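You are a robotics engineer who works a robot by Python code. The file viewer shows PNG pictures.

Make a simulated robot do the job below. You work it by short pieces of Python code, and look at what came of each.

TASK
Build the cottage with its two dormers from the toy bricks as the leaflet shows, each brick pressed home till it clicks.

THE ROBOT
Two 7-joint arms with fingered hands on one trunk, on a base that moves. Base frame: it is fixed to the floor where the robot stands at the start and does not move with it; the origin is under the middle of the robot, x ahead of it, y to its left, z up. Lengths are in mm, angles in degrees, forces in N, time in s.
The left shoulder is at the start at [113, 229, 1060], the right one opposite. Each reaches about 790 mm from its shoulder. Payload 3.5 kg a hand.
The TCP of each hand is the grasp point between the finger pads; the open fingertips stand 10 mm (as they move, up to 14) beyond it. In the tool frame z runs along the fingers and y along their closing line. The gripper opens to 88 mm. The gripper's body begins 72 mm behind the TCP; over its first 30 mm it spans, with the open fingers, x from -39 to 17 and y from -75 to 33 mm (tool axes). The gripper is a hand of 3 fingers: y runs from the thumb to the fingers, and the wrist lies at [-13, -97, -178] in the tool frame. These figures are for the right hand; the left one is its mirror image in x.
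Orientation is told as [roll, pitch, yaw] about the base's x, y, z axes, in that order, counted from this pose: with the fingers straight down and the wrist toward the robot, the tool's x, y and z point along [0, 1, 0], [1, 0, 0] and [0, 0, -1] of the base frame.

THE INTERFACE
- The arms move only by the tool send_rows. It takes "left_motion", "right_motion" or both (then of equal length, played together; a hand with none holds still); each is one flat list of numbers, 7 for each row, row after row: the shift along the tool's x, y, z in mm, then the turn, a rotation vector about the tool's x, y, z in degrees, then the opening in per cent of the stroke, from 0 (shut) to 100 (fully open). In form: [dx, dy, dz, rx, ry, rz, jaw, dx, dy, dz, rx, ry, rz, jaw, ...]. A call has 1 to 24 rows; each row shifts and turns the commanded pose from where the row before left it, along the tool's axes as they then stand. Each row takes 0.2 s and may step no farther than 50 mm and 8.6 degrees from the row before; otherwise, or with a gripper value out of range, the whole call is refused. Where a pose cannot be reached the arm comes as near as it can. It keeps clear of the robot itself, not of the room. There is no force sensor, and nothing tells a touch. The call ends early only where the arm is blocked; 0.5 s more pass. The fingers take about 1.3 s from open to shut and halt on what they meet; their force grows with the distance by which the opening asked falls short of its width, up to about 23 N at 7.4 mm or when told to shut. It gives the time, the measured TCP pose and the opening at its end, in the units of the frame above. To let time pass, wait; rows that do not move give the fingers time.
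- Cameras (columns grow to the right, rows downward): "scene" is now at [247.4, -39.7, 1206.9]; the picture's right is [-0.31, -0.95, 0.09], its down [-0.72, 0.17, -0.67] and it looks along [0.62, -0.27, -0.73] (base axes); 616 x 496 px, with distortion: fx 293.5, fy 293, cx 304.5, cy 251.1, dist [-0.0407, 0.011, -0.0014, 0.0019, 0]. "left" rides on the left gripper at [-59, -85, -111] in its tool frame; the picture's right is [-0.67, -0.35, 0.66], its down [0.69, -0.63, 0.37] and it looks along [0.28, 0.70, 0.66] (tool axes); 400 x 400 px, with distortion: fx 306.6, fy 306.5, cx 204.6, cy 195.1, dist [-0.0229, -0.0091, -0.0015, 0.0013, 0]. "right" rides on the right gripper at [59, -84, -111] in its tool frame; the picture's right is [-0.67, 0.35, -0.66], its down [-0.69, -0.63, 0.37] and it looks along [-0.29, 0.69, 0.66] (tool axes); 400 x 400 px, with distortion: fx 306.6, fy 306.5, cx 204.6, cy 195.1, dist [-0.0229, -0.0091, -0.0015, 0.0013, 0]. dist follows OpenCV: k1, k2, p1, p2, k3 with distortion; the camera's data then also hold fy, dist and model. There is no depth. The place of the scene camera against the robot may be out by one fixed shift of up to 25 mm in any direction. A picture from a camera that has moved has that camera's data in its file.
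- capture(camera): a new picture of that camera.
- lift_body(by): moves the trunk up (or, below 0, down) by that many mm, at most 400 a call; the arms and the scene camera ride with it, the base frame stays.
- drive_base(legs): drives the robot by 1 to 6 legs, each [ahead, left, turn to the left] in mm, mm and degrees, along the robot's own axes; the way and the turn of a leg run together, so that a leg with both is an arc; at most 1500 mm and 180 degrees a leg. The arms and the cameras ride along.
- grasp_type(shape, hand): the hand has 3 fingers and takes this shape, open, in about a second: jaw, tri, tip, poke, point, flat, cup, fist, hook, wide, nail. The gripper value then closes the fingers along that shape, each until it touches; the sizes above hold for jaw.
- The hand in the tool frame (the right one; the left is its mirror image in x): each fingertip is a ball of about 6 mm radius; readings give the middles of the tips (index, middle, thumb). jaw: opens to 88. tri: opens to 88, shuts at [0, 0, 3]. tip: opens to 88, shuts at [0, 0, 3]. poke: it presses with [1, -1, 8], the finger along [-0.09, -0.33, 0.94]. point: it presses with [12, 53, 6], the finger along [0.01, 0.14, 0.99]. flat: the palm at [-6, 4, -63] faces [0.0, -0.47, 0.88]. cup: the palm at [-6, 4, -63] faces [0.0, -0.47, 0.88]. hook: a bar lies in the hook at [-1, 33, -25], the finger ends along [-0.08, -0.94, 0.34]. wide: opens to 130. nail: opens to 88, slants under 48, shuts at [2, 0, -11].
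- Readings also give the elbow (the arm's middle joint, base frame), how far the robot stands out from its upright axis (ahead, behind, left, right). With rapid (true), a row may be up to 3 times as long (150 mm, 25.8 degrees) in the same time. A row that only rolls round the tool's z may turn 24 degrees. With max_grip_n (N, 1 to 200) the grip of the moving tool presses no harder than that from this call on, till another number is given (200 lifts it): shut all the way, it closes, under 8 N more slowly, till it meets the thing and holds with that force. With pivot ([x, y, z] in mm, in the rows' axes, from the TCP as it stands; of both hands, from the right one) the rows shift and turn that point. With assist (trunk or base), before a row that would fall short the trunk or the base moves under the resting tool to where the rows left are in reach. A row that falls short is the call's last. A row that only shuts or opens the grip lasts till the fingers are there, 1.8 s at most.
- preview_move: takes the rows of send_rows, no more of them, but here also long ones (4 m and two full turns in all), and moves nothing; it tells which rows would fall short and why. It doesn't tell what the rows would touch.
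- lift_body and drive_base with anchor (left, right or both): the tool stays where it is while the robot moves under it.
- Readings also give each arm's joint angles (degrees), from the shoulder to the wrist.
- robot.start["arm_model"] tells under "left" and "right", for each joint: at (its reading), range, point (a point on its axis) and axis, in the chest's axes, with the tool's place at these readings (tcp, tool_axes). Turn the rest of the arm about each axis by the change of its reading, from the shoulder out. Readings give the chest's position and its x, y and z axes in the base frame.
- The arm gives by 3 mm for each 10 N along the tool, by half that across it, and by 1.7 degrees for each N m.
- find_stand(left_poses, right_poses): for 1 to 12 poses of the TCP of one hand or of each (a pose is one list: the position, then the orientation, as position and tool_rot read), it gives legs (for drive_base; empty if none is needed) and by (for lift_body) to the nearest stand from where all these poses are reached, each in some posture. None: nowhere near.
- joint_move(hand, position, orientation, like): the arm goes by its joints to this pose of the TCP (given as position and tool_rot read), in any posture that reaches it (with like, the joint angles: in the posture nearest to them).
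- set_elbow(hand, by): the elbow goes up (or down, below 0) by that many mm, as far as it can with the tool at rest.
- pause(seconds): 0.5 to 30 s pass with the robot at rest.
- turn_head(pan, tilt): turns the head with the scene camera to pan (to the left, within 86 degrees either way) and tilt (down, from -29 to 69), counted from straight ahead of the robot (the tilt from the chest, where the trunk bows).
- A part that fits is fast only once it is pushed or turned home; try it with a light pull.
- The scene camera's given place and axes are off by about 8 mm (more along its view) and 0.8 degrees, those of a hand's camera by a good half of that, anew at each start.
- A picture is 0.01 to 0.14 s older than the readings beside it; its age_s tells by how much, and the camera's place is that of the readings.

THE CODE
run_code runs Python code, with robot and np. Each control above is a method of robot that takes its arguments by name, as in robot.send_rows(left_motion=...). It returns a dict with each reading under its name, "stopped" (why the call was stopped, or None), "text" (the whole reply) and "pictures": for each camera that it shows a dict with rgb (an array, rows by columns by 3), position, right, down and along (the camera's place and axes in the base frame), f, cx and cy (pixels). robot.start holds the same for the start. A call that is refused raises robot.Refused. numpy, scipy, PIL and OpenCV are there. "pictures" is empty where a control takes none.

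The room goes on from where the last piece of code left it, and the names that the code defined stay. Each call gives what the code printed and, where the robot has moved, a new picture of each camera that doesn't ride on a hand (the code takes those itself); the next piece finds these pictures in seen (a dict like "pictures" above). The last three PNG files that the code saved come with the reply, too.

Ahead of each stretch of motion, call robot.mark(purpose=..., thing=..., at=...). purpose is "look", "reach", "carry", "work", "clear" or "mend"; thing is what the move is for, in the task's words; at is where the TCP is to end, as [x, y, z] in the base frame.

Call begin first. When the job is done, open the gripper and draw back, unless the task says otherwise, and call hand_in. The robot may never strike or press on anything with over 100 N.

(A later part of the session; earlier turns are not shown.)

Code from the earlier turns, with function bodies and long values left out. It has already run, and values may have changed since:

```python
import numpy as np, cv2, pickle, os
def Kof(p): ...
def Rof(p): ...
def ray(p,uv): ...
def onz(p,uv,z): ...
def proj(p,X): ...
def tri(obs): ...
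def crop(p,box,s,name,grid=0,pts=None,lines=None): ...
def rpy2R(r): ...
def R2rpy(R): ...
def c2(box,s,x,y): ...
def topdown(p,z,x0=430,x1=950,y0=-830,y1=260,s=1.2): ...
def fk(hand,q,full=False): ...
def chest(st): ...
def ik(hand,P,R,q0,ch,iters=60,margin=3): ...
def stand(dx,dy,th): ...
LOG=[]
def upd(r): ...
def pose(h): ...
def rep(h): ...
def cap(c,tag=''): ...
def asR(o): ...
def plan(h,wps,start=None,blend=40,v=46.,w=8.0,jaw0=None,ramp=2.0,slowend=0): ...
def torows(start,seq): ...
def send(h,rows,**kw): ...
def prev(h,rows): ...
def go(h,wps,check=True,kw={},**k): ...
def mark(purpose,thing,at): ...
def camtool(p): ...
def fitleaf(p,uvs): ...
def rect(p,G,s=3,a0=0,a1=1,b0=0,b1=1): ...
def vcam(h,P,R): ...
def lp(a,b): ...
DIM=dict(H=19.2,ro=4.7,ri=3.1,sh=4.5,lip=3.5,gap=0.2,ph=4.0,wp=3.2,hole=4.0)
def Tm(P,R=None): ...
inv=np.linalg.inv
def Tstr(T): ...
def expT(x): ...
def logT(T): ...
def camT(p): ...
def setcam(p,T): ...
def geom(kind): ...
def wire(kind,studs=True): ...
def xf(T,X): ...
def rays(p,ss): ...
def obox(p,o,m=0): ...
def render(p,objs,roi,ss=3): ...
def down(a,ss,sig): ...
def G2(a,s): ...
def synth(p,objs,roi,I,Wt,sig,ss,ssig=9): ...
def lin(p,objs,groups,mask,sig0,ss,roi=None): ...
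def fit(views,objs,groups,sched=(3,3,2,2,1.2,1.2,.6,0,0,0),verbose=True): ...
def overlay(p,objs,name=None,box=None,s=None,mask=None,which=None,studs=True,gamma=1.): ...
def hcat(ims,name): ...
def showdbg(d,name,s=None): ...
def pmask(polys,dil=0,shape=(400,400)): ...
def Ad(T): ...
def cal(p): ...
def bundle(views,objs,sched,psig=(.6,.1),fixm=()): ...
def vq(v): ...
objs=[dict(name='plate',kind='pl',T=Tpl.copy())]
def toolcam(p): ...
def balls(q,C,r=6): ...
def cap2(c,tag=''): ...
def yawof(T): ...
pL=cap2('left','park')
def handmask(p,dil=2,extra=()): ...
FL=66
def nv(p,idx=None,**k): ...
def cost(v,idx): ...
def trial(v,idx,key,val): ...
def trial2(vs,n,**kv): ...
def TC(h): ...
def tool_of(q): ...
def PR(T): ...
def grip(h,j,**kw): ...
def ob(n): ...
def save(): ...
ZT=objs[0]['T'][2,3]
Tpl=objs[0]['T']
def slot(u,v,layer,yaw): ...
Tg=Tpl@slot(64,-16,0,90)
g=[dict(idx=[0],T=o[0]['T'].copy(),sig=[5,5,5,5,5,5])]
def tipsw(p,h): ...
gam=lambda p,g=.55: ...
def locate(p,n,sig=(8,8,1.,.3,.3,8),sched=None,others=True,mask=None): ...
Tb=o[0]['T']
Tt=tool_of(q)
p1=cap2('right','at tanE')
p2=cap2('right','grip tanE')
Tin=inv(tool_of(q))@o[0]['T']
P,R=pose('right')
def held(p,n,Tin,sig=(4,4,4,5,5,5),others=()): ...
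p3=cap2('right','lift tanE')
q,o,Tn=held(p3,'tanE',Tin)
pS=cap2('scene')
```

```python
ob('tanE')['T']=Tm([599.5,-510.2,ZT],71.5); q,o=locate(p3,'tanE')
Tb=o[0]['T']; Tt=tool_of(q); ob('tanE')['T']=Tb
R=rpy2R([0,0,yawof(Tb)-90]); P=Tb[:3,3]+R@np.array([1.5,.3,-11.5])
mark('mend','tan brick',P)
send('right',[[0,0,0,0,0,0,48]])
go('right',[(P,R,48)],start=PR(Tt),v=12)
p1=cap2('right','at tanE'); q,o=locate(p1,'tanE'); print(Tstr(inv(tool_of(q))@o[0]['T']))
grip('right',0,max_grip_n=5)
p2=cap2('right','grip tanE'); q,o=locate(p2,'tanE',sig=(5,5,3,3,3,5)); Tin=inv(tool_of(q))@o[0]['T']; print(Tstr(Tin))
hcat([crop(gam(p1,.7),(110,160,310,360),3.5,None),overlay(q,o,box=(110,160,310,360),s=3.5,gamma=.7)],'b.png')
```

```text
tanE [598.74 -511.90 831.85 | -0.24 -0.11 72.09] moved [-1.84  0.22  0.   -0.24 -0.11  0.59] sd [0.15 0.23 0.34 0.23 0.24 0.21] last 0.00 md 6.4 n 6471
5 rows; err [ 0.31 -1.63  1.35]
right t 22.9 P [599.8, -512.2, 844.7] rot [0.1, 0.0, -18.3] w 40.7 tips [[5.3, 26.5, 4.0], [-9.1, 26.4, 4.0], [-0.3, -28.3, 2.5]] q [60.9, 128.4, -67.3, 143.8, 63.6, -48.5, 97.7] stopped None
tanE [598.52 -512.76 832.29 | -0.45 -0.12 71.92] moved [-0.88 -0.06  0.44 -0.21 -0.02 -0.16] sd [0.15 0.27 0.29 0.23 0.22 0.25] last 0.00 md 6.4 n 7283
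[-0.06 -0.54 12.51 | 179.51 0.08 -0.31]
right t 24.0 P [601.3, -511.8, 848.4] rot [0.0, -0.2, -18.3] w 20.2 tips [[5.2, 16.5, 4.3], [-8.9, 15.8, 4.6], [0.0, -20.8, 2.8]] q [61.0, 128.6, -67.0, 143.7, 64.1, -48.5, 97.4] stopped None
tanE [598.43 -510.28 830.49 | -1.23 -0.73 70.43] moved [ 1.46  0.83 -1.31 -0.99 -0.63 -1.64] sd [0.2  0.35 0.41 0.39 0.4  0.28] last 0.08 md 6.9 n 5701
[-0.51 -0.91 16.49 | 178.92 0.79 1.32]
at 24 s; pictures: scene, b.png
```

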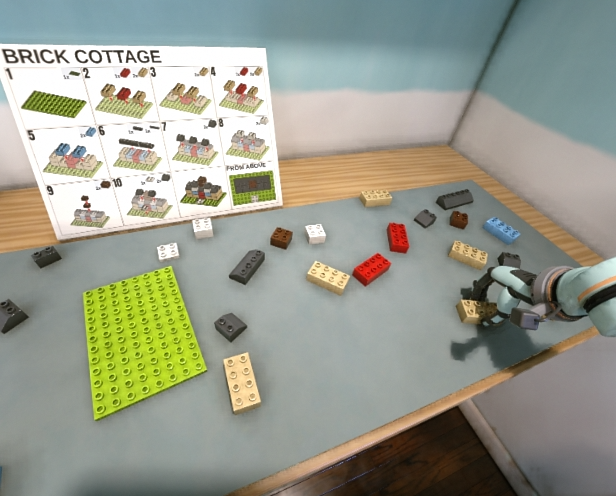

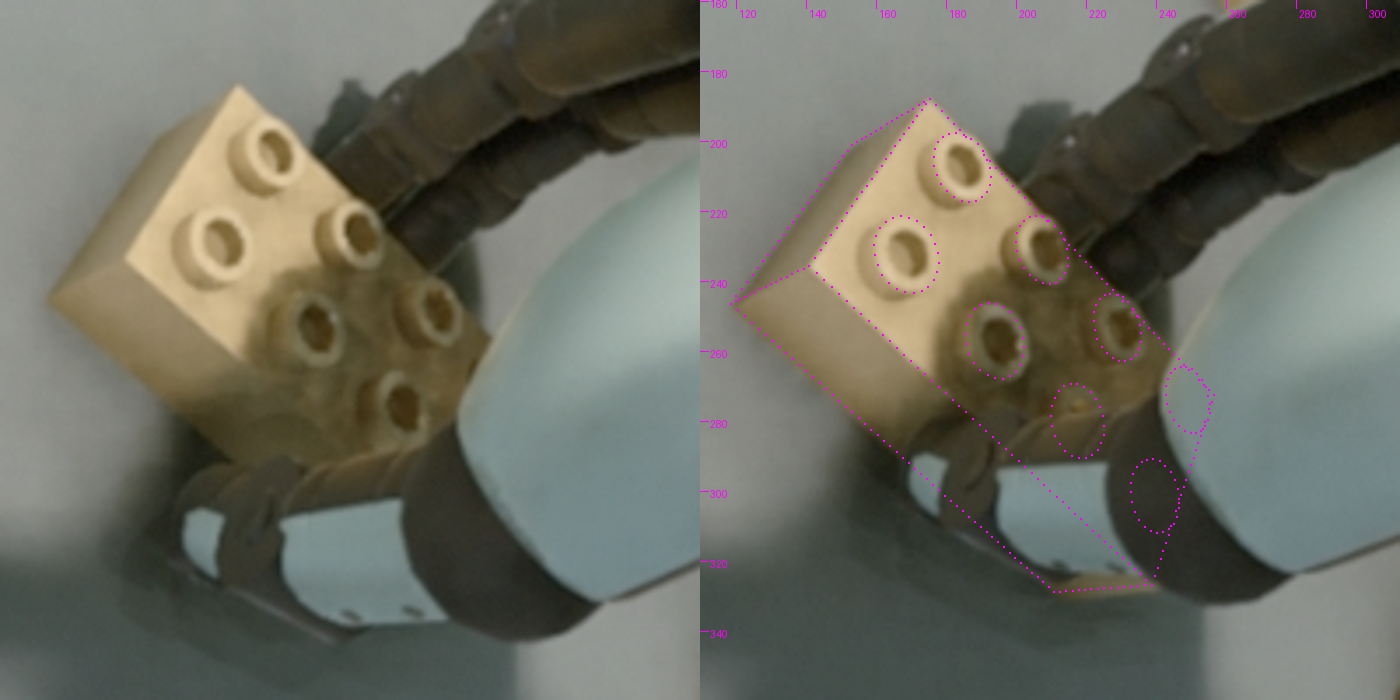

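```python
pS=cap2('scene')
ps=[robot.capture(camera='scene')['pictures']['scene']['rgb'] for i in range(6)]
avg=dict(pS); avg['rgb']=np.mean(ps,0).astype(np.uint8)
Tt=tool_of(cal(p2))
crop(gam(avg,.6),(445,275,525,335),14,'a.png',grid=10,lines=balls(cal(pS),xf(Tt,p2['st']['right_fingertips']))+[proj(cal(pS),xf(o[0]['T'],w)) for w in wire('b4',False)])
ps=[robot.capture(camera='right')['pictures']['right']['rgb'] for i in range(6)]
avr=dict(p2); avr['rgb']=np.mean(ps,0).astype(np.uint8)
crop(gam(avr,.5),(140,180,270,340),7,'b.png',grid=10)
crop(gam(avg,.6),(445,275,525,335),14,'c.png',grid=10)
```

```text
at 24 s; pictures: a.png, b.png, c.png
```

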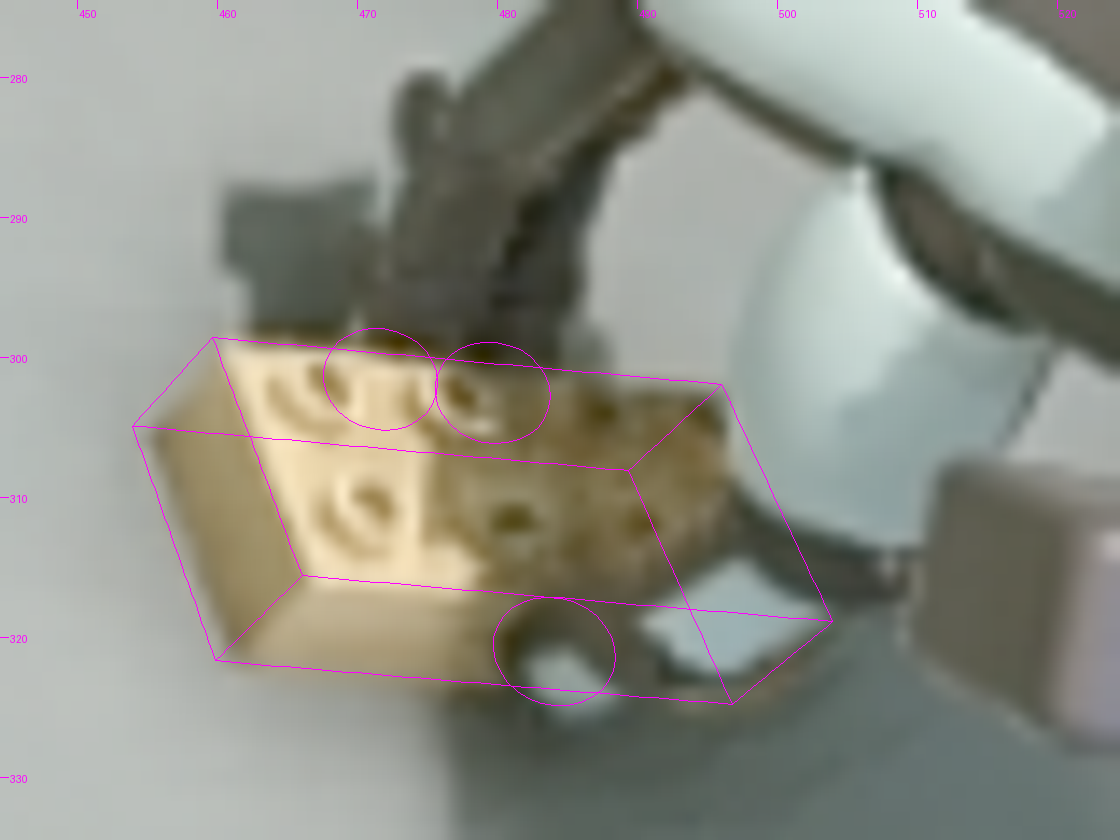

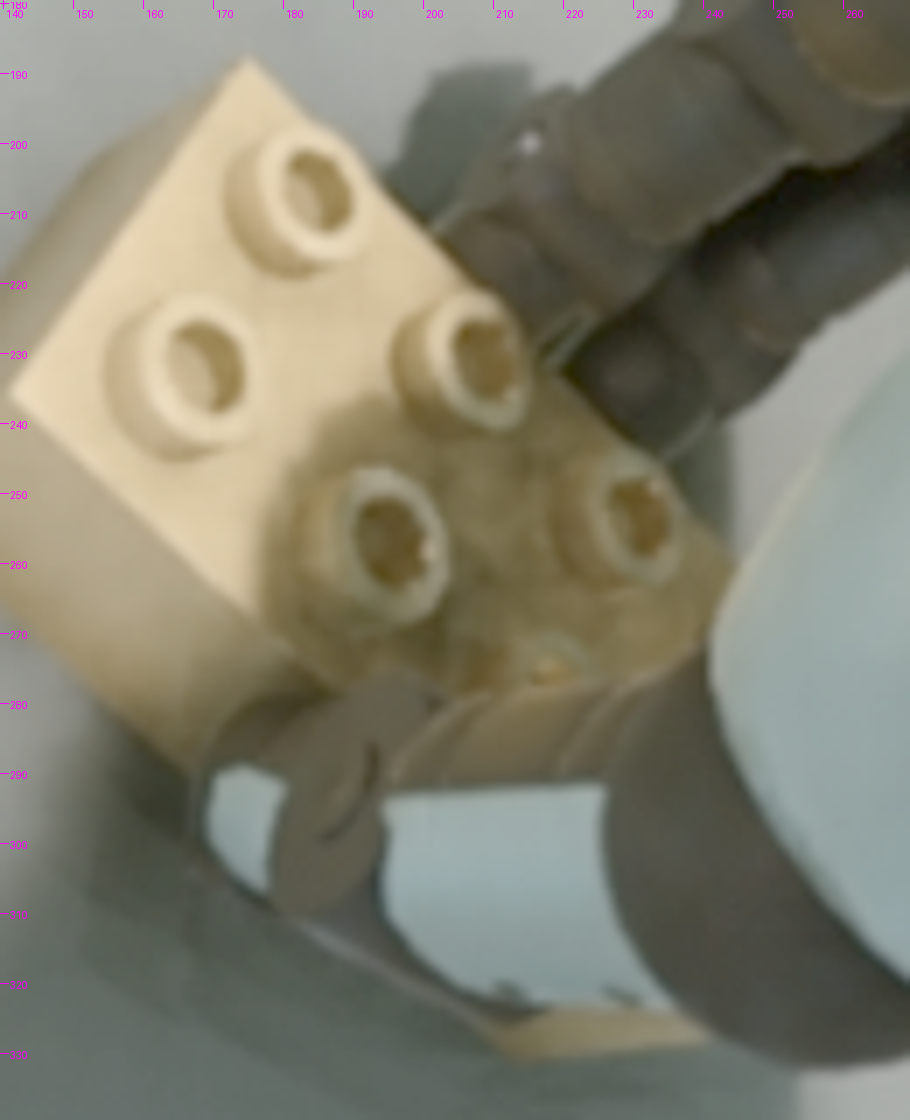

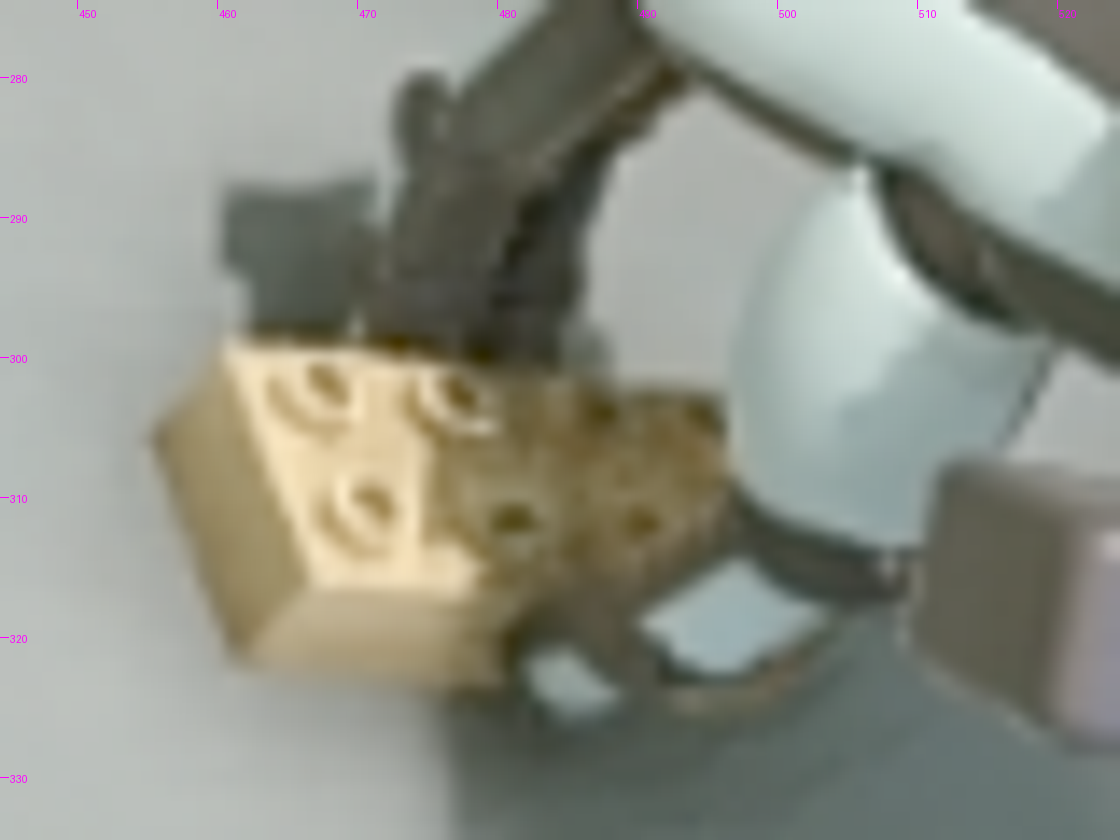

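```python
mark('carry','tan brick',Tg[:3,3]+[0,0,15])
send('right',[[0,0,-3,0,0,0,0],[0,0,-4,0,0,0,0]]); rep('right')
p3=cap2('right','lift tanE'); q,o,Tn=held(p3,'tanE',Tin)
hcat([crop(gam(p2,.7),(110,160,310,360),3.5,None),overlay(q,o,box=(110,160,310,360),s=3.5,gamma=.7)],'b.png')
```

```text
right t 25.0 P [599.8, -511.5, 852.4] rot [-0.1, 0.1, -17.7] w 21.9 tips [[6.0, 16.0, 3.3], [-8.7, 15.5, 3.2], [1.6, -18.3, 3.2]] q [61.0, 129.5, -66.3, 143.8, 66.0, -47.9, 95.5] stopped None
tanE [597.98 -509.40 835.15 | -0.13 -2.02 70.92] moved [ 1.29  0.07  0.13  0.88 -1.11  0.02] sd [0.23 0.33 0.42 0.36 0.48 0.3 ] last 0.04 md 7.5 n 5591
in hand [0.71 -0.95 16.34 | 179.81 1.90 1.26]
at 25 s; pictures: scene, b.png
```

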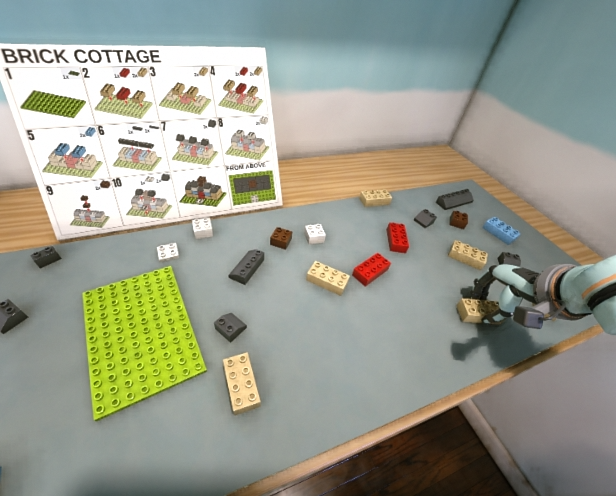

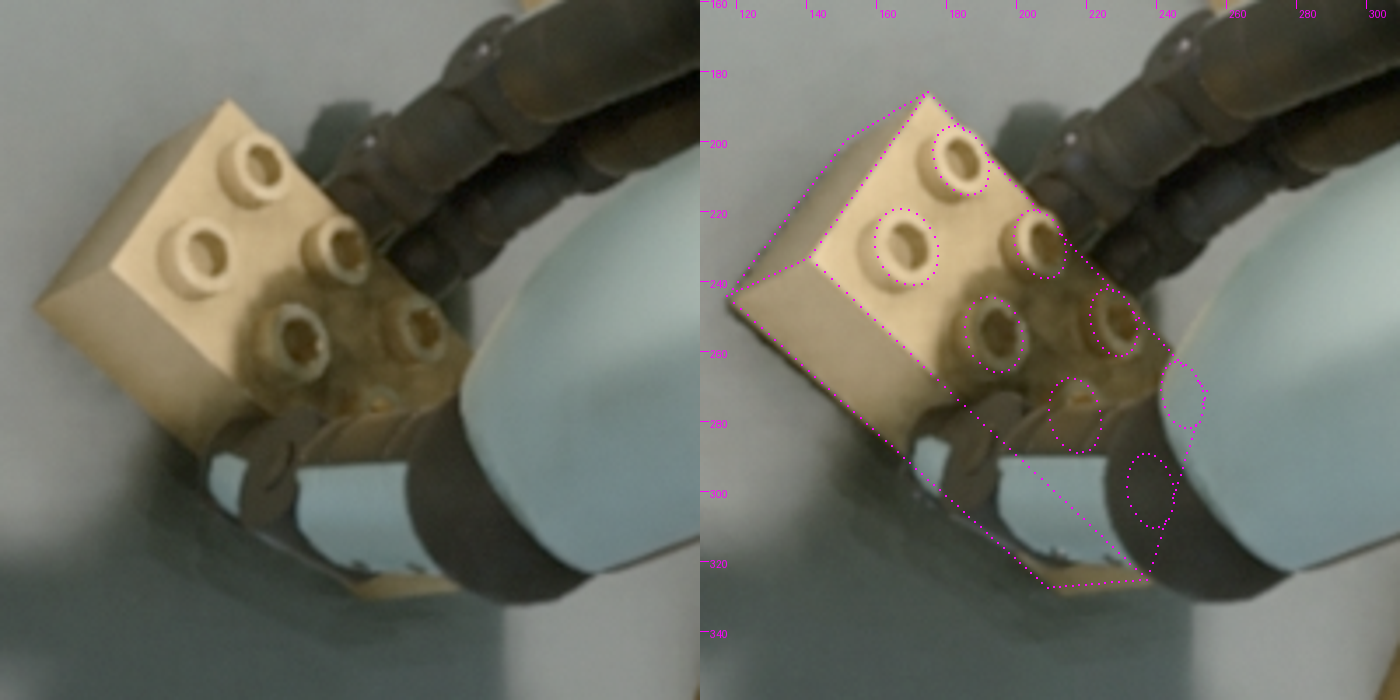

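```python
Tin=Tn
send('right',[[0,0,-d,0,0,0,0] for d in (5,9,12,10,5)]); rep('right')
p3=cap2('right','lift tanE'); q,o,Tn=held(p3,'tanE',Tin)
pS=cap2('scene')
hcat([crop(gam(p3,.6),(110,160,310,360),3.5,None),crop(gam(pS,.7),(450,250,550,340),7,None)],'b.png')
```

```text
right t 26.3 P [601.2, -509.0, 892.0] rot [-0.2, 0.0, -17.7] w 21.9 tips [[6.0, 16.0, 3.3], [-8.7, 15.5, 3.2], [1.6, -18.3, 3.2]] q [62.4, 134.6, -59.2, 143.3, 81.0, -48.4, 86.0] stopped None
tanE [597.57 -507.75 876.42 | 0.28 -0.19 70.56] moved [-0.62  0.55  0.96  0.4   1.68 -0.33] sd [0.15 0.22 0.33 0.31 0.34 0.25] last 0.01 md 6.3 n 5529
in hand [0.12 -1.51 15.40 | -179.80 0.22 1.59]
at 26 s; pictures: scene, b.png
```

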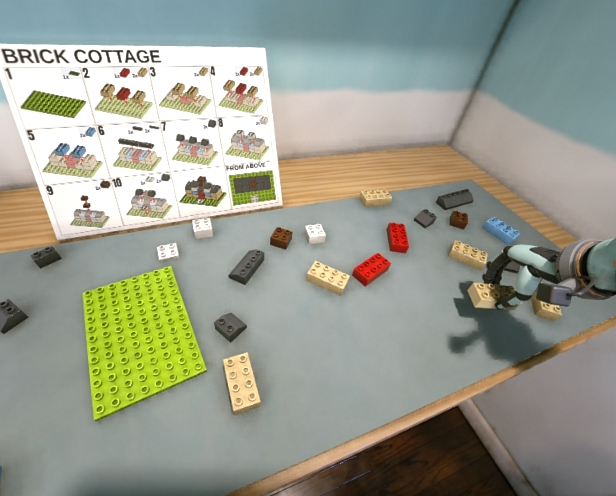

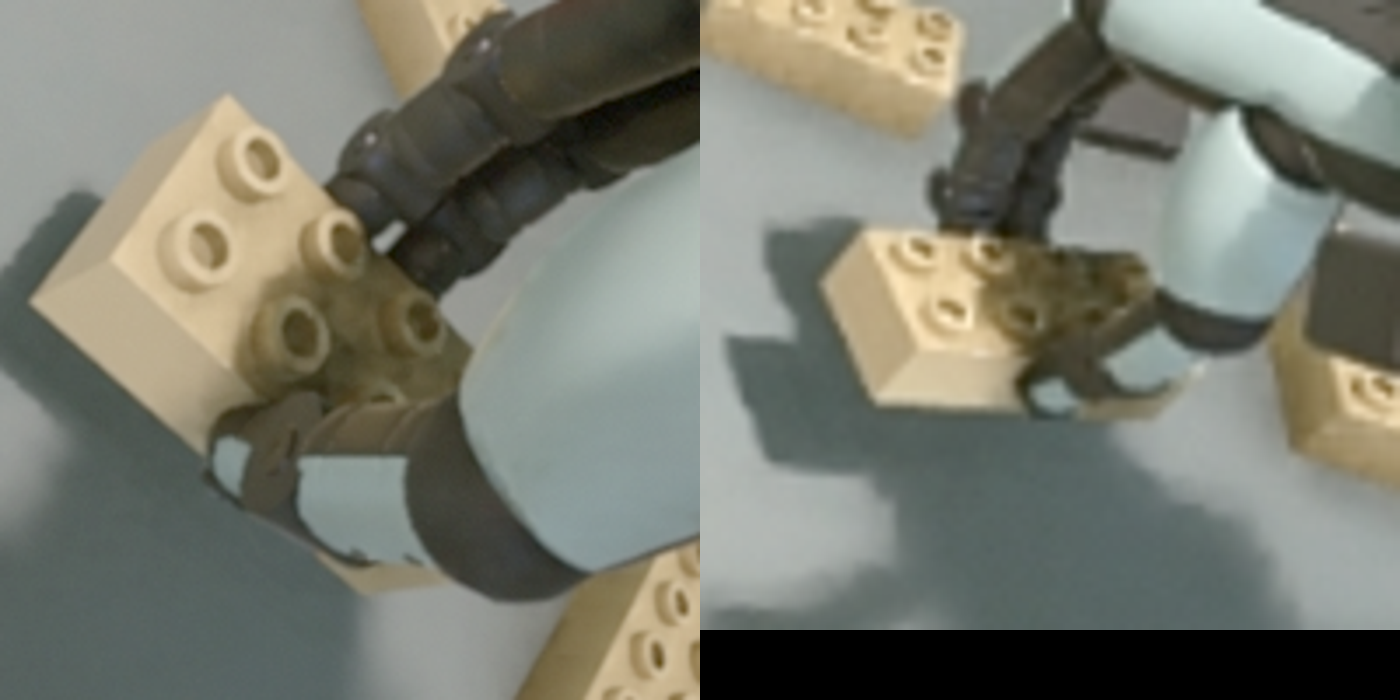

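```python
Tin=Tn; CUR='tanE'
Tt=tool_of(q)
Tgoal=Tg@inv(Tin); print(Tstr(Tgoal))
if abs(R2rpy(Tgoal[:3,:3])[2])>100: Tg=Tpl@slot(64,-16,0,-90); Tgoal=Tg@inv(Tin)
Pg,Rg=PR(Tgoal); print(Pg,R2rpy(Rg))
go('right',[(Tt[:3,3]+[20,60,22],None,None),(Pg+[-10,-40,58],Rg,None),(Pg+[0,0,13],Rg,None)],start=PR(Tt),blend=50,slowend=1)
ph=cap2('right','hover place'); pL=cap2('left','hover place'); pS=cap2('scene')
def both(p,n,Tin,built=(),sigp=(6,6,4,1,1,2),mask=None,verbose=True):
    q=cal(p); o=[dict(ob(n),T=tool_of(q)@Tin),dict(ob('plate'))]+[dict(ob(b)) for b in built]; m=handmask(p) if mask is None else mask
    g=[dict(idx=[0],T=o[0]['T'].copy(),sig=(2,2,2,2,2,2),name=n),dict(idx=list(range(1,len(o))),T=o[1]['T'].copy(),sig=sigp,name='plate')]
    fit([(q,m)],o,g,verbose=verbose); Tn=inv(tool_of(q))@o[0]['T']; rel=inv(o[1]['T'])@o[0]['T']; print('in hand',Tstr(Tn),'on plate',Tstr(rel)); return q,o,Tn,rel,g
q,o,Tn,rel,g=both(ph,'tanE',Tin)
hcat([overlay(q,o,box=(40,100,340,400),s=2.7,gamma=.7),overlay(cal(pL),o,box=(200,0,400,180),s=4)],'a.png')
```

```text
[765.20 -6.18 853.65 | 179.80 0.23 103.76]
[765.2   -6.18 853.65] [-0.23 -0.2  13.76]
NOT SENT: right hand would fall short: row 8, 9, 10, 11, 12, 13, 14, 15 (row 8: joint 2 at its end (1 is at the shoulder); short by 17.0 mm and 1.0 degrees; another posture of the arm reaches the last pose; with assist the robot looks for a place from which the rows are in reach)
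right fingertips at the last pose, as now bent (base frame): [[782.0, 0.0, 862.0], [785.0, -14.0, 863.0], [750.0, -12.0, 862.0]]
Traceback (most recent call last):
  File "code37", line 7, in <module>
    go('right',[(Tt[:3,3]+[20,60,22],None,None),(Pg+[-10,-40,58],Rg,None),(Pg+[0,0,13],Rg,None)],start=PR(Tt),blend=50,slowend=1)
    ~~^^^^^^^^^^^^^^^^^^^^^^^^^^^^^^^^^^^^^^^^^^^^^^^^^^^^^^^^^^^^^^^^^^^^^^^^^^^^^^^^^^^^^^^^^^^^^^^^^^^^^^^^^^^^^^^^^^^^^^^^^^^
RuntimeError: unreachable
at 26 s; pictures: scene
```

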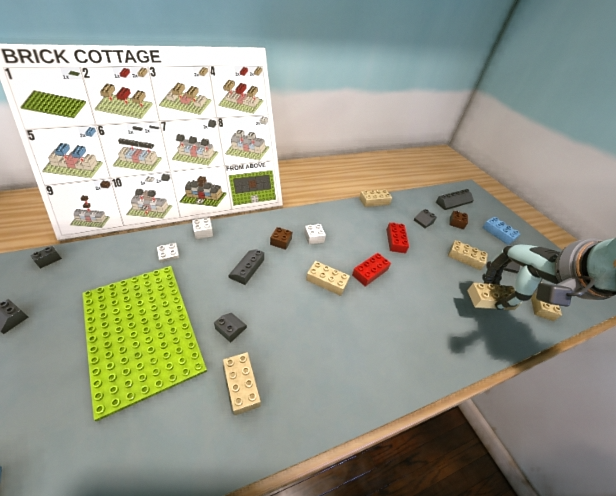

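```python
def tryp(h,wps,**k):
    s,seq=plan(h,wps,**k); sub=seq if len(seq)<=24 else [seq[i] for i in np.unique(np.linspace(0,len(seq)-1,24).round().astype(int))]
    t=prev(h,torows(s,sub)); return t.startswith('every row'),len(seq),t.split('\n')[0][:230]
for mid in [(680,-400,915),(720,-420,905),(760,-350,905),(800,-350,905),(700,-300,890),(700,-300,960)]:
    for ym in [-18,0,14,40]:
        print(mid,ym,tryp('right',[(np.array(mid),[0,0,ym],None),(Pg+[-10,-40,52],Rg,None),(Pg+[0,0,13],Rg,None)],start=PR(Tt),blend=80))
```

```text
(680, -400, 915) -18 (True, 14, 'every row is in reach')
(680, -400, 915) 0 (True, 14, 'every row is in reach')
(680, -400, 915) 14 (True, 15, 'every row is in reach')
(680, -400, 915) 40 (True, 19, 'every row is in reach')
(720, -420, 905) -18 (True, 15, 'every row is in reach')
(720, -420, 905) 0 (True, 15, 'every row is in reach')
(720, -420, 905) 14 (True, 16, 'every row is in reach')
(720, -420, 905) 40 (True, 19, 'every row is in reach')
(760, -350, 905) -18 (True, 15, 'every row is in reach')
(760, -350, 905) 0 (True, 15, 'every row is in reach')
(760, -350, 905) 14 (True, 15, 'every row is in reach')
(760, -350, 905) 40 (True, 17, 'every row is in reach')
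(800, -350, 905) -18 (True, 16, 'every row is in reach')
(800, -350, 905) 0 (True, 16, 'every row is in reach')
(800, -350, 905) 14 (True, 16, 'every row is in reach')
(800, -350, 905) 40 (True, 17, 'every row is in reach')
(700, -300, 890) -18 (True, 14, 'every row is in reach')
(700, -300, 890) 0 (True, 14, 'every row is in reach')
(700, -300, 890) 14 (True, 14, 'every row is in reach')
(700, -300, 890) 40 (True, 17, 'every row is in reach')
(700, -300, 960) -18 (True, 15, 'every row is in reach')
(700, -300, 960) 0 (True, 15, 'every row is in reach')
(700, -300, 960) 14 (True, 15, 'every row is in reach')
(700, -300, 960) 40 (True, 17, 'every row is in reach')
at 26 s; pictures: scene
```

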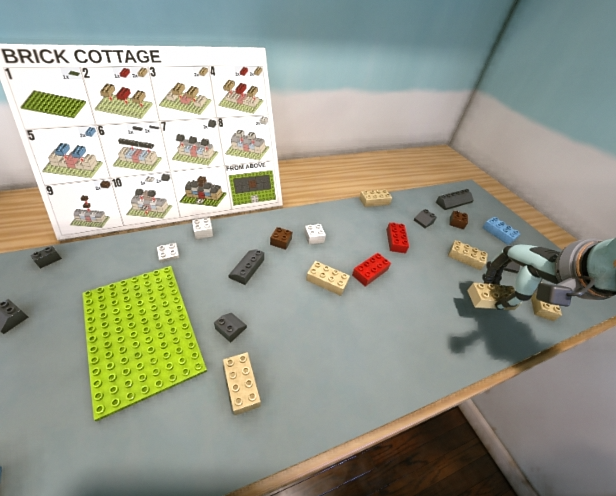

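```python
go('right',[(np.array([710,-410,908]),[0,0,-5],None),(Pg+[-5,-30,50],Rg,None),(Pg+[0,0,13],Rg,None)],start=PR(Tt),blend=80,slowend=1)
ph=cap2('right','hover place'); pL=cap2('left','hover place'); pS=cap2('scene')
def both(p,n,Tin,built=(),sigp=(6,6,4,1,1,2),mask=None,verbose=True):
    q=cal(p); o=[dict(ob(n),T=tool_of(q)@Tin),dict(ob('plate'))]+[dict(ob(b)) for b in built]; m=handmask(p) if mask is None else mask
    g=[dict(idx=[0],T=o[0]['T'].copy(),sig=(2,2,2,2,2,2),name=n),dict(idx=list(range(1,len(o))),T=o[1]['T'].copy(),sig=sigp,name='plate')]
    fit([(q,m)],o,g,verbose=verbose); Tn=inv(tool_of(q))@o[0]['T']; rel=inv(o[1]['T'])@o[0]['T']; print('in hand',Tstr(Tn),'on plate',Tstr(rel)); return q,o,Tn,rel,g
q,o,Tn,rel,g=both(ph,'tanE',Tin)
hcat([overlay(q,o,box=(40,100,340,400),s=2.7,gamma=.7),overlay(cal(pL),o,box=(200,0,400,180),s=4)],'a.png')
```

```text
15 rows; err [ 2.7  -1.42 -1.35]
right t 30.2 P [767.9, -7.6, 865.3] rot [-0.4, -0.3, 13.4] w 21.3 tips [[6.0, 16.0, 3.3], [-8.7, 15.5, 3.2], [1.6, -18.3, 3.2]] q [98.1, 22.3, -64.5, 89.6, 79.7, -104.3, 103.9] stopped None
tanE [764.84 -8.79 850.65 | 0.23 0.19 102.10] moved [-0.16  0.23  0.68  0.24  0.14  0.18] sd [0.13 0.25 0.34 0.4  0.28 0.23] last 0.00 md 6.2 n 5485
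plate [696.59 -4.73 833.40 | 0.30 -0.07 12.24] moved [-1.31 -0.13  1.55  0.3  -0.06  0.07] sd [0.05 0.04 0.14 0.09 0.12 0.04] last 0.00 md 7.4 n 41043
in hand [-0.04 -1.74 14.72 | -179.57 0.08 1.40] on plate [65.86 -18.35 17.28 | 0.29 0.49 89.85]
at 30 s; pictures: scene, a.png
```

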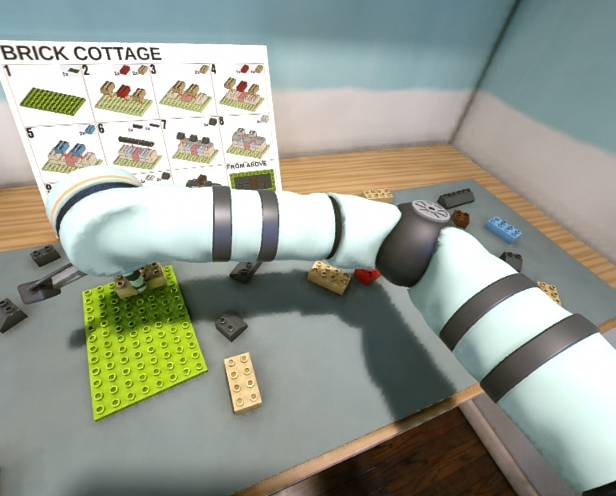

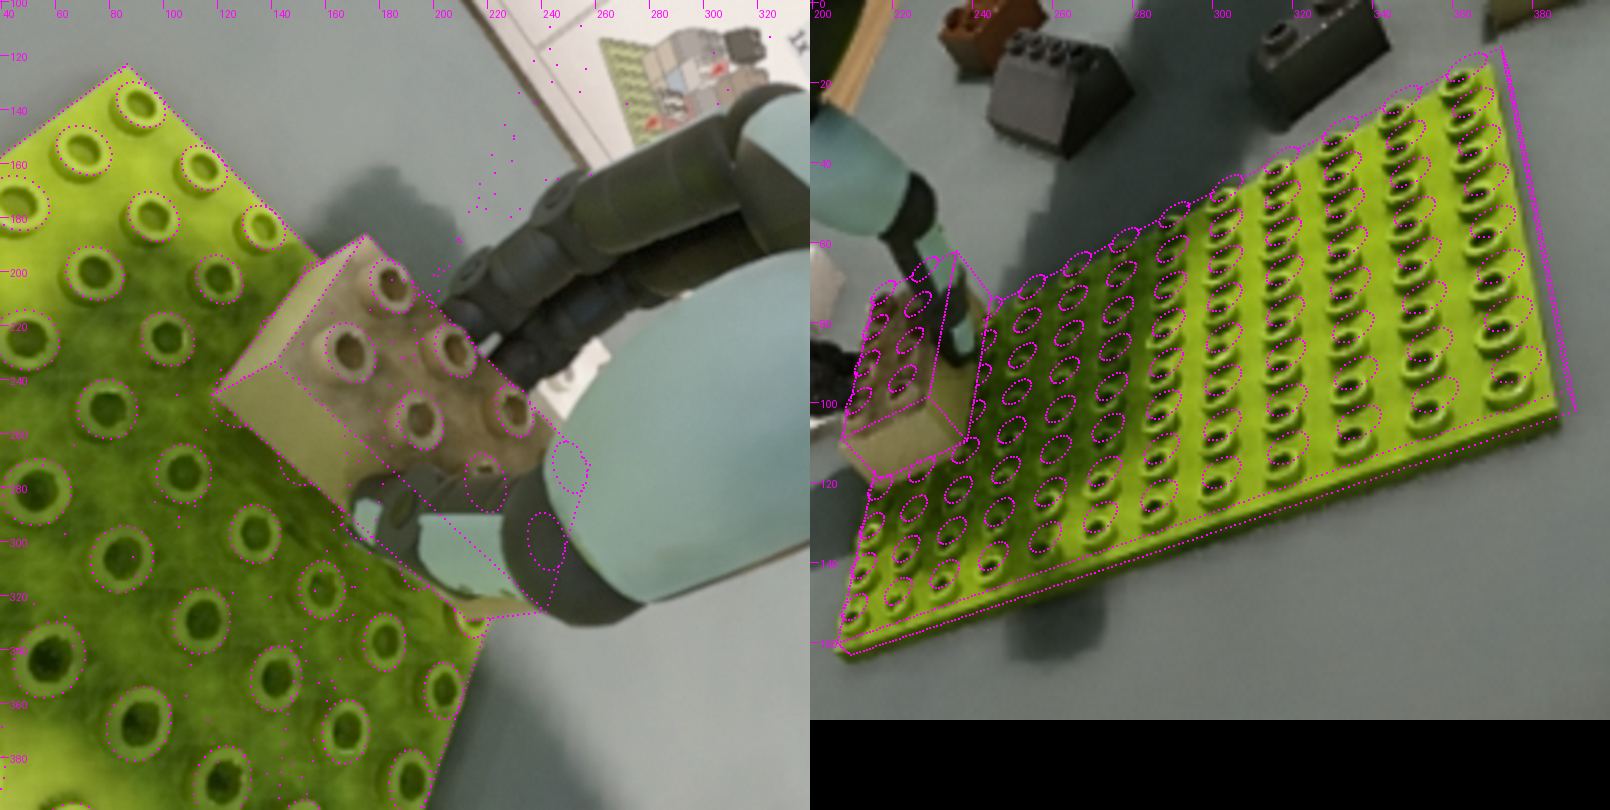

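```python
lib8 = r'''
def othermask(q,Tt,tips,h,dil=2):
    """mask of hand h (tool pose Tt) in camera q"""
    H,W=q['rgb'].shape[:2]; m=np.zeros((H,W),np.uint8); sx=1 if h=='right' else -1; tips=np.array(tips,float)
    def hull(CR):
        C=[xf(Tt,c) for c,r in CR]
        if min((c-q['position'])@q['along'] for c in C)<60: return
        if min(((c-q['position'])@q['along'])/np.linalg.norm(c-q['position']) for c in C)<.5: return
        pts=np.vstack([balls(q,[c],r)[0] for c,(_,r) in zip(C,CR)]); cv2.fillConvexPoly(m,cv2.convexHull(np.round(pts).astype(np.int32)),1)
    for i,B in enumerate([np.array([8*sx,20,-69.]),np.array([-10*sx,20,-69.])]):
        T=tips[i]; d=(T-B)/np.linalg.norm(T-B); n=np.array([0,d[2],-d[1]]); bend=np.sqrt(max(FL**2-np.linalg.norm(T-B)**2,4))/2
        M1=B+(T-B)*.55+n*bend*.9; M2=B+(T-B)*.8+n*bend*.55
        hull([(B,10),(M1,9)]); hull([(M1,9),(M2,8)]); hull([(M2,8),(T,6.3)])
    T=tips[2]; B=np.array([0,-38+(T[1]+36)*.55,-38]); B2=np.array([0,-30+(T[1]+36)*.3,-62])
    hull([(T+[0,-1,1],7.5),(B,11)]); hull([(B,11),(B2,20)]); hull([([0,15,-72],22),([-10*sx,-50,-115],36)]); hull([([-10*sx,-50,-115],40),([-13*sx,-97,-178],50)]); hull([([59*sx,-84,-111],30),([0,-70,-140],20)])
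    return cv2.dilate(m,np.ones((2*dil+1,2*dil+1),np.uint8))
BUILT={}   # name -> pose in plate frame
def pobjs(): return [dict(name='plate',kind='pl',T=np.eye(4))]+[dict(name=k,kind=ob(k)['kind'],T=T.copy()) for k,T in BUILT.items()]
def near_objs(skip):
    Pi=inv(objs[0]['T']); return [dict(x,T=Pi@x['T']) for x in objs[1:] if x['name'] not in BUILT and x['name'] not in skip and np.linalg.norm(x['T'][:3,3]-objs[0]['T'][:3,3])<230]
def platecam(p,mask,extra=(),skip=(),sig=(6,6,4,.7,.7,2),sched=(2.5,2.5,2.5,1.2,1.2,1.2,0,0,0,0),verbose=True):
    """camera pose in the plate frame"""
    q=setcam(p,inv(objs[0]['T'])@camT(cal(p))); o=pobjs(); n=len(o); o+=[dict(e) for e in extra]+near_objs(skip)
    g=[dict(idx=list(range(n)),T=np.eye(4),sig=sig,name='plate in '+p['cam'])]; fit([(q,mask)],o,g,sched=sched,verbose=False); g=g[0]
    if verbose: print(g['name'],g['acc'],'sd',g['sd'][:3],'last %.2f md %.1f'%(abs(g['last']).max(),g.get('md',0)))
    return setcam(p,inv(g['T'])@camT(q))
def measure(h,n,Tin,ps,rel0=None,sig=(2,2,2,2,2,2),name='a.png',show=True,extramask={},sched=(1.5,1.5,1.5,.6,.6,.6,0,0,0,0,0)):
    """ps: pictures, the first from hand h. returns brick pose in plate frame, tool pose in plate frame"""
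    p=ps[0]; kind=ob(n)['kind']; m0=handmask(p,extra=extramask.get(0,())); Pi=inv(objs[0]['T'])
    br=lambda T:dict(name=n,kind=kind,T=T)
    q0=platecam(p,m0,[br(Pi@tool_of(cal(p))@Tin if rel0 is None else rel0)],[n]); Tt=tool_of(q0); rel=Tt@Tin if rel0 is None else rel0.copy(); views=[(q0,m0)]
    for i,p2 in enumerate(ps[1:]):
        q=setcam(p2,Pi@camT(cal(p2))); m=othermask(q,Tt,p['st'][h+'_fingertips'],h)
        if p2['cam']!='scene': m=m|handmask(p2,extra=extramask.get(i+1,()))
        q=platecam(p2,m,[br(rel)],[n]); m=othermask(q,Tt,p['st'][h+'_fingertips'],h)
        if p2['cam']!='scene': m=m|handmask(p2,extra=extramask.get(i+1,()))
        views.append((q,m))
    o=[br(rel)]+pobjs()+near_objs([n]); g=[dict(idx=[0],T=rel.copy(),sig=sig,name=n)]; fit(views,o,g,sched=sched); rel=o[0]['T']
    print('in hand',Tstr(inv(Tt)@rel))
    if show:
        ims=[]
        for q,m in views:
            b=obox(q,o[0],22 if q is q0 else 14)
            if b is not None: ims.append(overlay(q,o,box=b,s=min(8,560/max(b[2]-b[0],b[3]-b[1])),gamma=.7))
        hcat(ims,name)
    return rel,Tt,views
'''
open('lib8.py','w').write(lib8); exec(lib8)
rel,Tt,views=measure('right','tanE',Tn,[ph,pL])
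print(Tstr(Tt))
overlay(views[1][0],pobjs(),'b.png',box=(150,0,400,180),s=4,mask=views[1][1])
```

```text
plate in right [-1.31 -0.13  1.55  0.29 -0.07  0.07] sd [0.05 0.04 0.14] last 0.00 md 7.4
plate in left [ 1.53  1.34 -0.72 -0.02 -0.03  0.08] sd [0.06 0.21 0.15] last 0.04 md 11.5
tanE [65.75 -18.28 17.36 | 0.33 0.29 89.87] moved [ 0.07  0.11  0.09  0.04 -0.2   0.02] sd [0.11 0.18 0.2  0.36 0.25 0.21] last 0.00 md 6.9 n 805
in hand [0.03 -1.84 14.63 | -179.53 0.28 1.39]
[67.56 -18.13 32.00 | 179.87 0.57 91.26]
at 30 s; pictures: a.png, b.png
```

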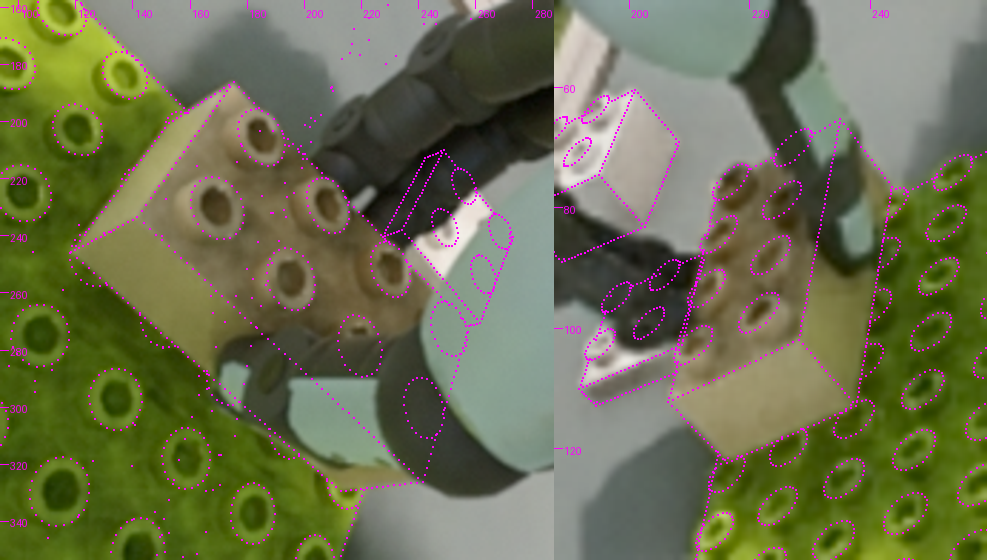

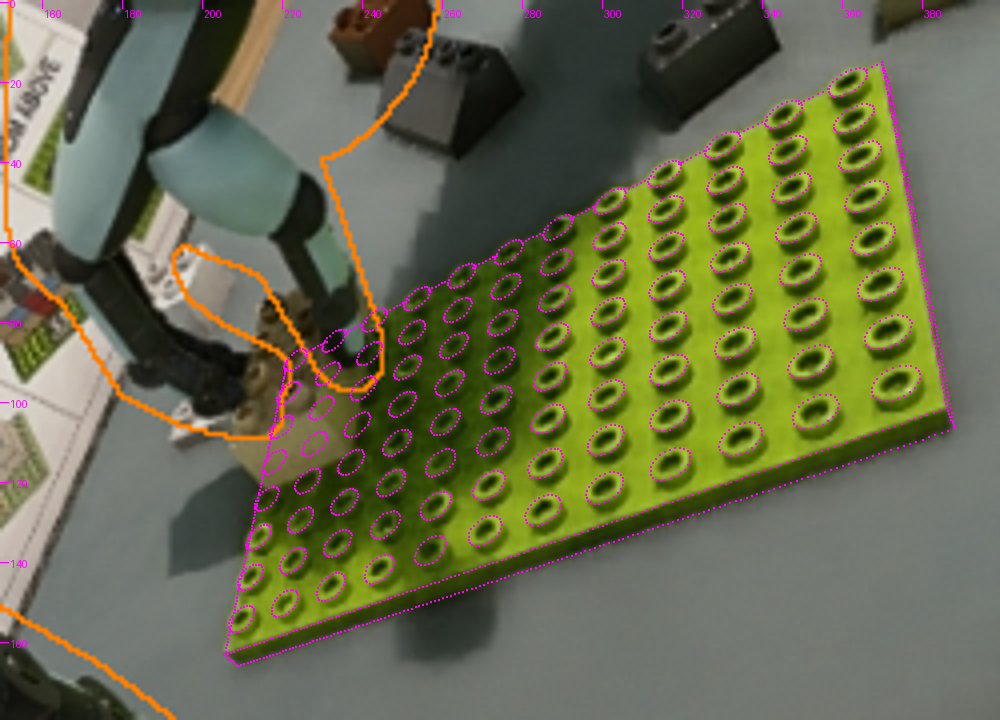

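```python
def relmove(h,Tt,rel,goals,jaw=None,**k):
    """move so that the held brick goes through goal poses (plate frame)"""
    Ti=inv(Tt)@rel; wps=[PR(G@inv(Ti))+(jaw,) for G in goals]
    s,seq=plan(h,wps,start=PR(Tt),**k); r=send(h,torows(s,seq)); rep(h); return r
def up(T,dz): return Tm([0,0,dz])@T
SL=slot(64,-16,0,90); Tin=inv(Tt)@rel
relmove('right',Tt,rel,[up(SL,7),up(SL,3.5)],v=4,blend=1,ramp=1)
ph=cap2('right','on studs'); pL=cap2('left')
rel,Tt,views=measure('right','tanE',Tin,[ph,pL]); print(Tstr(Tt))
```

```text
right t 31.3 P [765.6, -7.1, 858.4] rot [0.0, -0.5, 13.9] w 21.8 tips [[6.0, 16.0, 3.3], [-8.7, 15.5, 3.2], [1.5, -19.8, 3.1]] q [97.1, 22.3, -64.8, 90.2, 78.3, -103.3, 103.7] stopped None
plate in right [0. 0. 0. 0. 0. 0.] sd [6. 6. 4.] last 0.00 md 0.0
plate in left [ 1.57  1.33 -0.69 -0.01 -0.02  0.08] sd [0.06 0.21 0.15] last 0.04 md 12.0
tanE [64.64 -18.35 9.93 | -0.23 -0.60 90.33] moved [-0.36 -1.3  -1.95 -0.22 -0.37 -0.13] sd [0.12 0.24 0.24 0.41 0.29 0.25] last 0.00 md 7.7 n 807
in hand [-0.35 -0.57 16.59 | -179.75 0.64 1.52]
[65.06 -17.97 26.52 | 179.52 0.06 91.85]
at 31 s; pictures: scene, a.png
```

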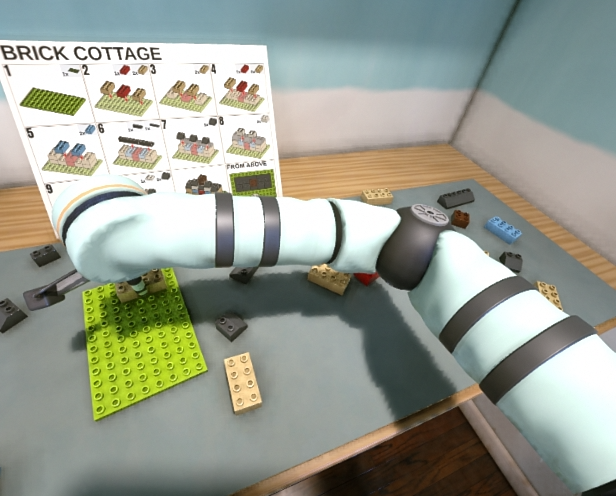

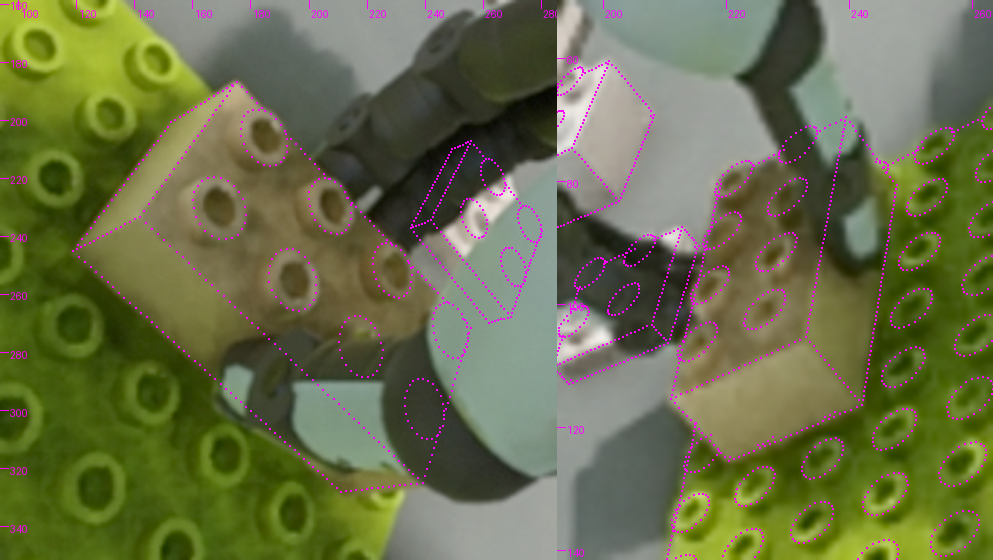

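```python
src=open('lib4.py').read()
a=src.index('def obox'); b=src.index('def render')
src=src[:a]+'''GRID=np.array([(x,y,z) for x in np.linspace(-1,1,13) for y in np.linspace(-1,1,9) for z in(0,1)],float)
def obox(p,o,m=0):
    N,D,st,(a,b,h)=geom(o['kind']); X=xf(o['T'],GRID*[a,b,h+DIM['sh']]); c=(X-p['position'])@Rof(p); c=c[c[:,2]>10]
    if not len(c): return None
    n=c[:,:2]/c[:,2:]; n=n[np.abs(n).max(1)<2.]
    if not len(n): return None
    n=np.clip(n,-1.2,1.2); uv=proj(p,np.c_[n,np.ones(len(n))]@Rof(p).T+p['position']); H,W=p['rgb'].shape[:2]
    if not((uv>-3).all(1)&(uv[:,0]<W+3)&(uv[:,1]<H+3)).any(): return None
    b=[max(0,int(uv[:,0].min()-2-m)),max(0,int(uv[:,1].min()-2-m)),min(W,int(uv[:,0].max()+3+m)),min(H,int(uv[:,1].max()+3+m))]
    return b if b[2]>b[0] and b[3]>b[1] else None
'''+src[b:]
src=src.replace("ok=(ij>=0).all(1)&","ok=(z>.5*np.linalg.norm(X-p['position'],axis=1))&(ij>=0).all(1)&").replace("lip=6.4,gap=0.3,ph=4.0","lip=6.4,gap=0.3,ph=6.4")
open('lib4.py','w').write(src); exec(src)
rel,Tt,views=measure('right','tanE',Tin,[ph,pL]); print(Tstr(Tt))
```

```text
plate in right [-1.04 -1.21  1.32  0.02 -0.19  0.06] sd [0.05 0.04 0.12] last 0.00 md 7.4
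plate in left [ 1.57  1.33 -0.69 -0.01 -0.03  0.08] sd [0.06 0.21 0.15] last 0.03 md 11.9
tanE [64.30 -16.76 10.22 | 0.15 -0.39 90.35] moved [ 0.11  0.1  -0.12 -0.04 -0.18 -0.05] sd [0.13 0.24 0.25 0.41 0.29 0.24] last 0.00 md 8.5 n 818
in hand [0.14 -1.94 14.76 | -179.57 0.46 1.44]
[66.17 -16.82 24.99 | 179.71 0.07 91.79]
at 31 s; pictures: a.png
```

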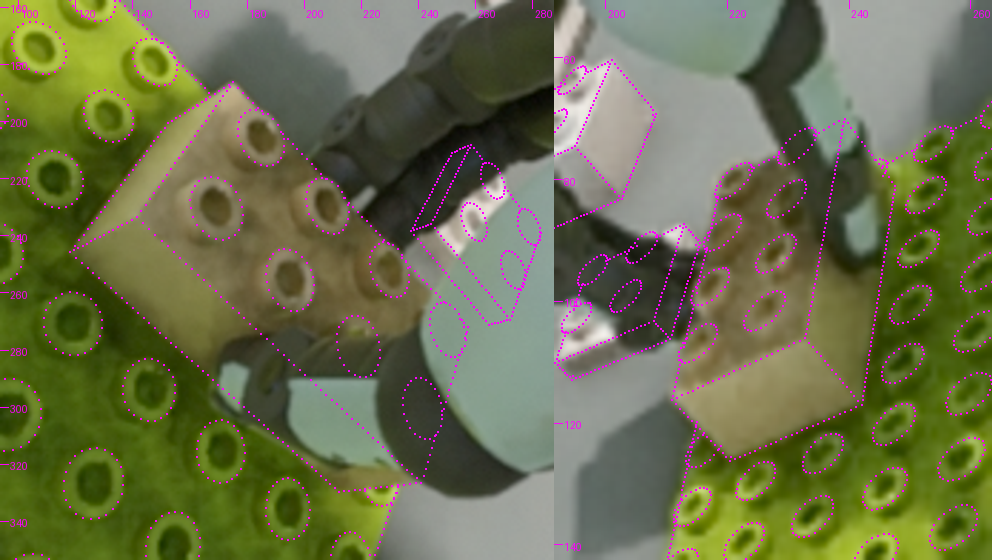

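```python
Tin=inv(Tt)@rel
mark('work','tan brick',xf(objs[0]['T'],(SL@inv(Tin))[:3,3]))
relmove('right',Tt,rel,[up(SL,3),up(SL,-1.5)],v=2,blend=.1,ramp=1)
ph=cap2('right','press'); pL=cap2('left')
rel,Tt,views=measure('right','tanE',Tin,[ph,pL],sig=(3,3,4,3,3,3)); print(Tstr(Tt))
```

```text
right t 32.5 P [765.3, -5.8, 857.0] rot [-0.4, -0.7, 13.3] w 22.8 tips [[5.4, 16.5, 3.0], [-8.6, 17.1, 3.0], [1.3, -18.2, 2.2]] q [97.2, 21.7, -65.1, 89.6, 78.1, -103.6, 104.2] stopped None
plate in right [-0.29 -0.32  0.97  0.16 -0.08  0.07] sd [0.05 0.03 0.11] last 0.00 md 7.2
plate in left [ 3.12  0.74 -0.71  0.02 -0.02  0.15] sd [0.06 0.21 0.15] last 0.07 md 11.4
tanE [64.33 -16.11 8.62 | -1.13 -0.25 90.40] moved [-0.8  -1.09  0.58 -1.2  -0.28  0.65] sd [0.15 0.28 0.28 0.45 0.31 0.25] last 0.02 md 8.2 n 724
in hand [-0.68 -0.86 14.19 | 179.22 0.74 0.79]
[65.08 -15.30 22.81 | 179.66 0.49 91.18]
at 32 s; pictures: scene, a.png
```

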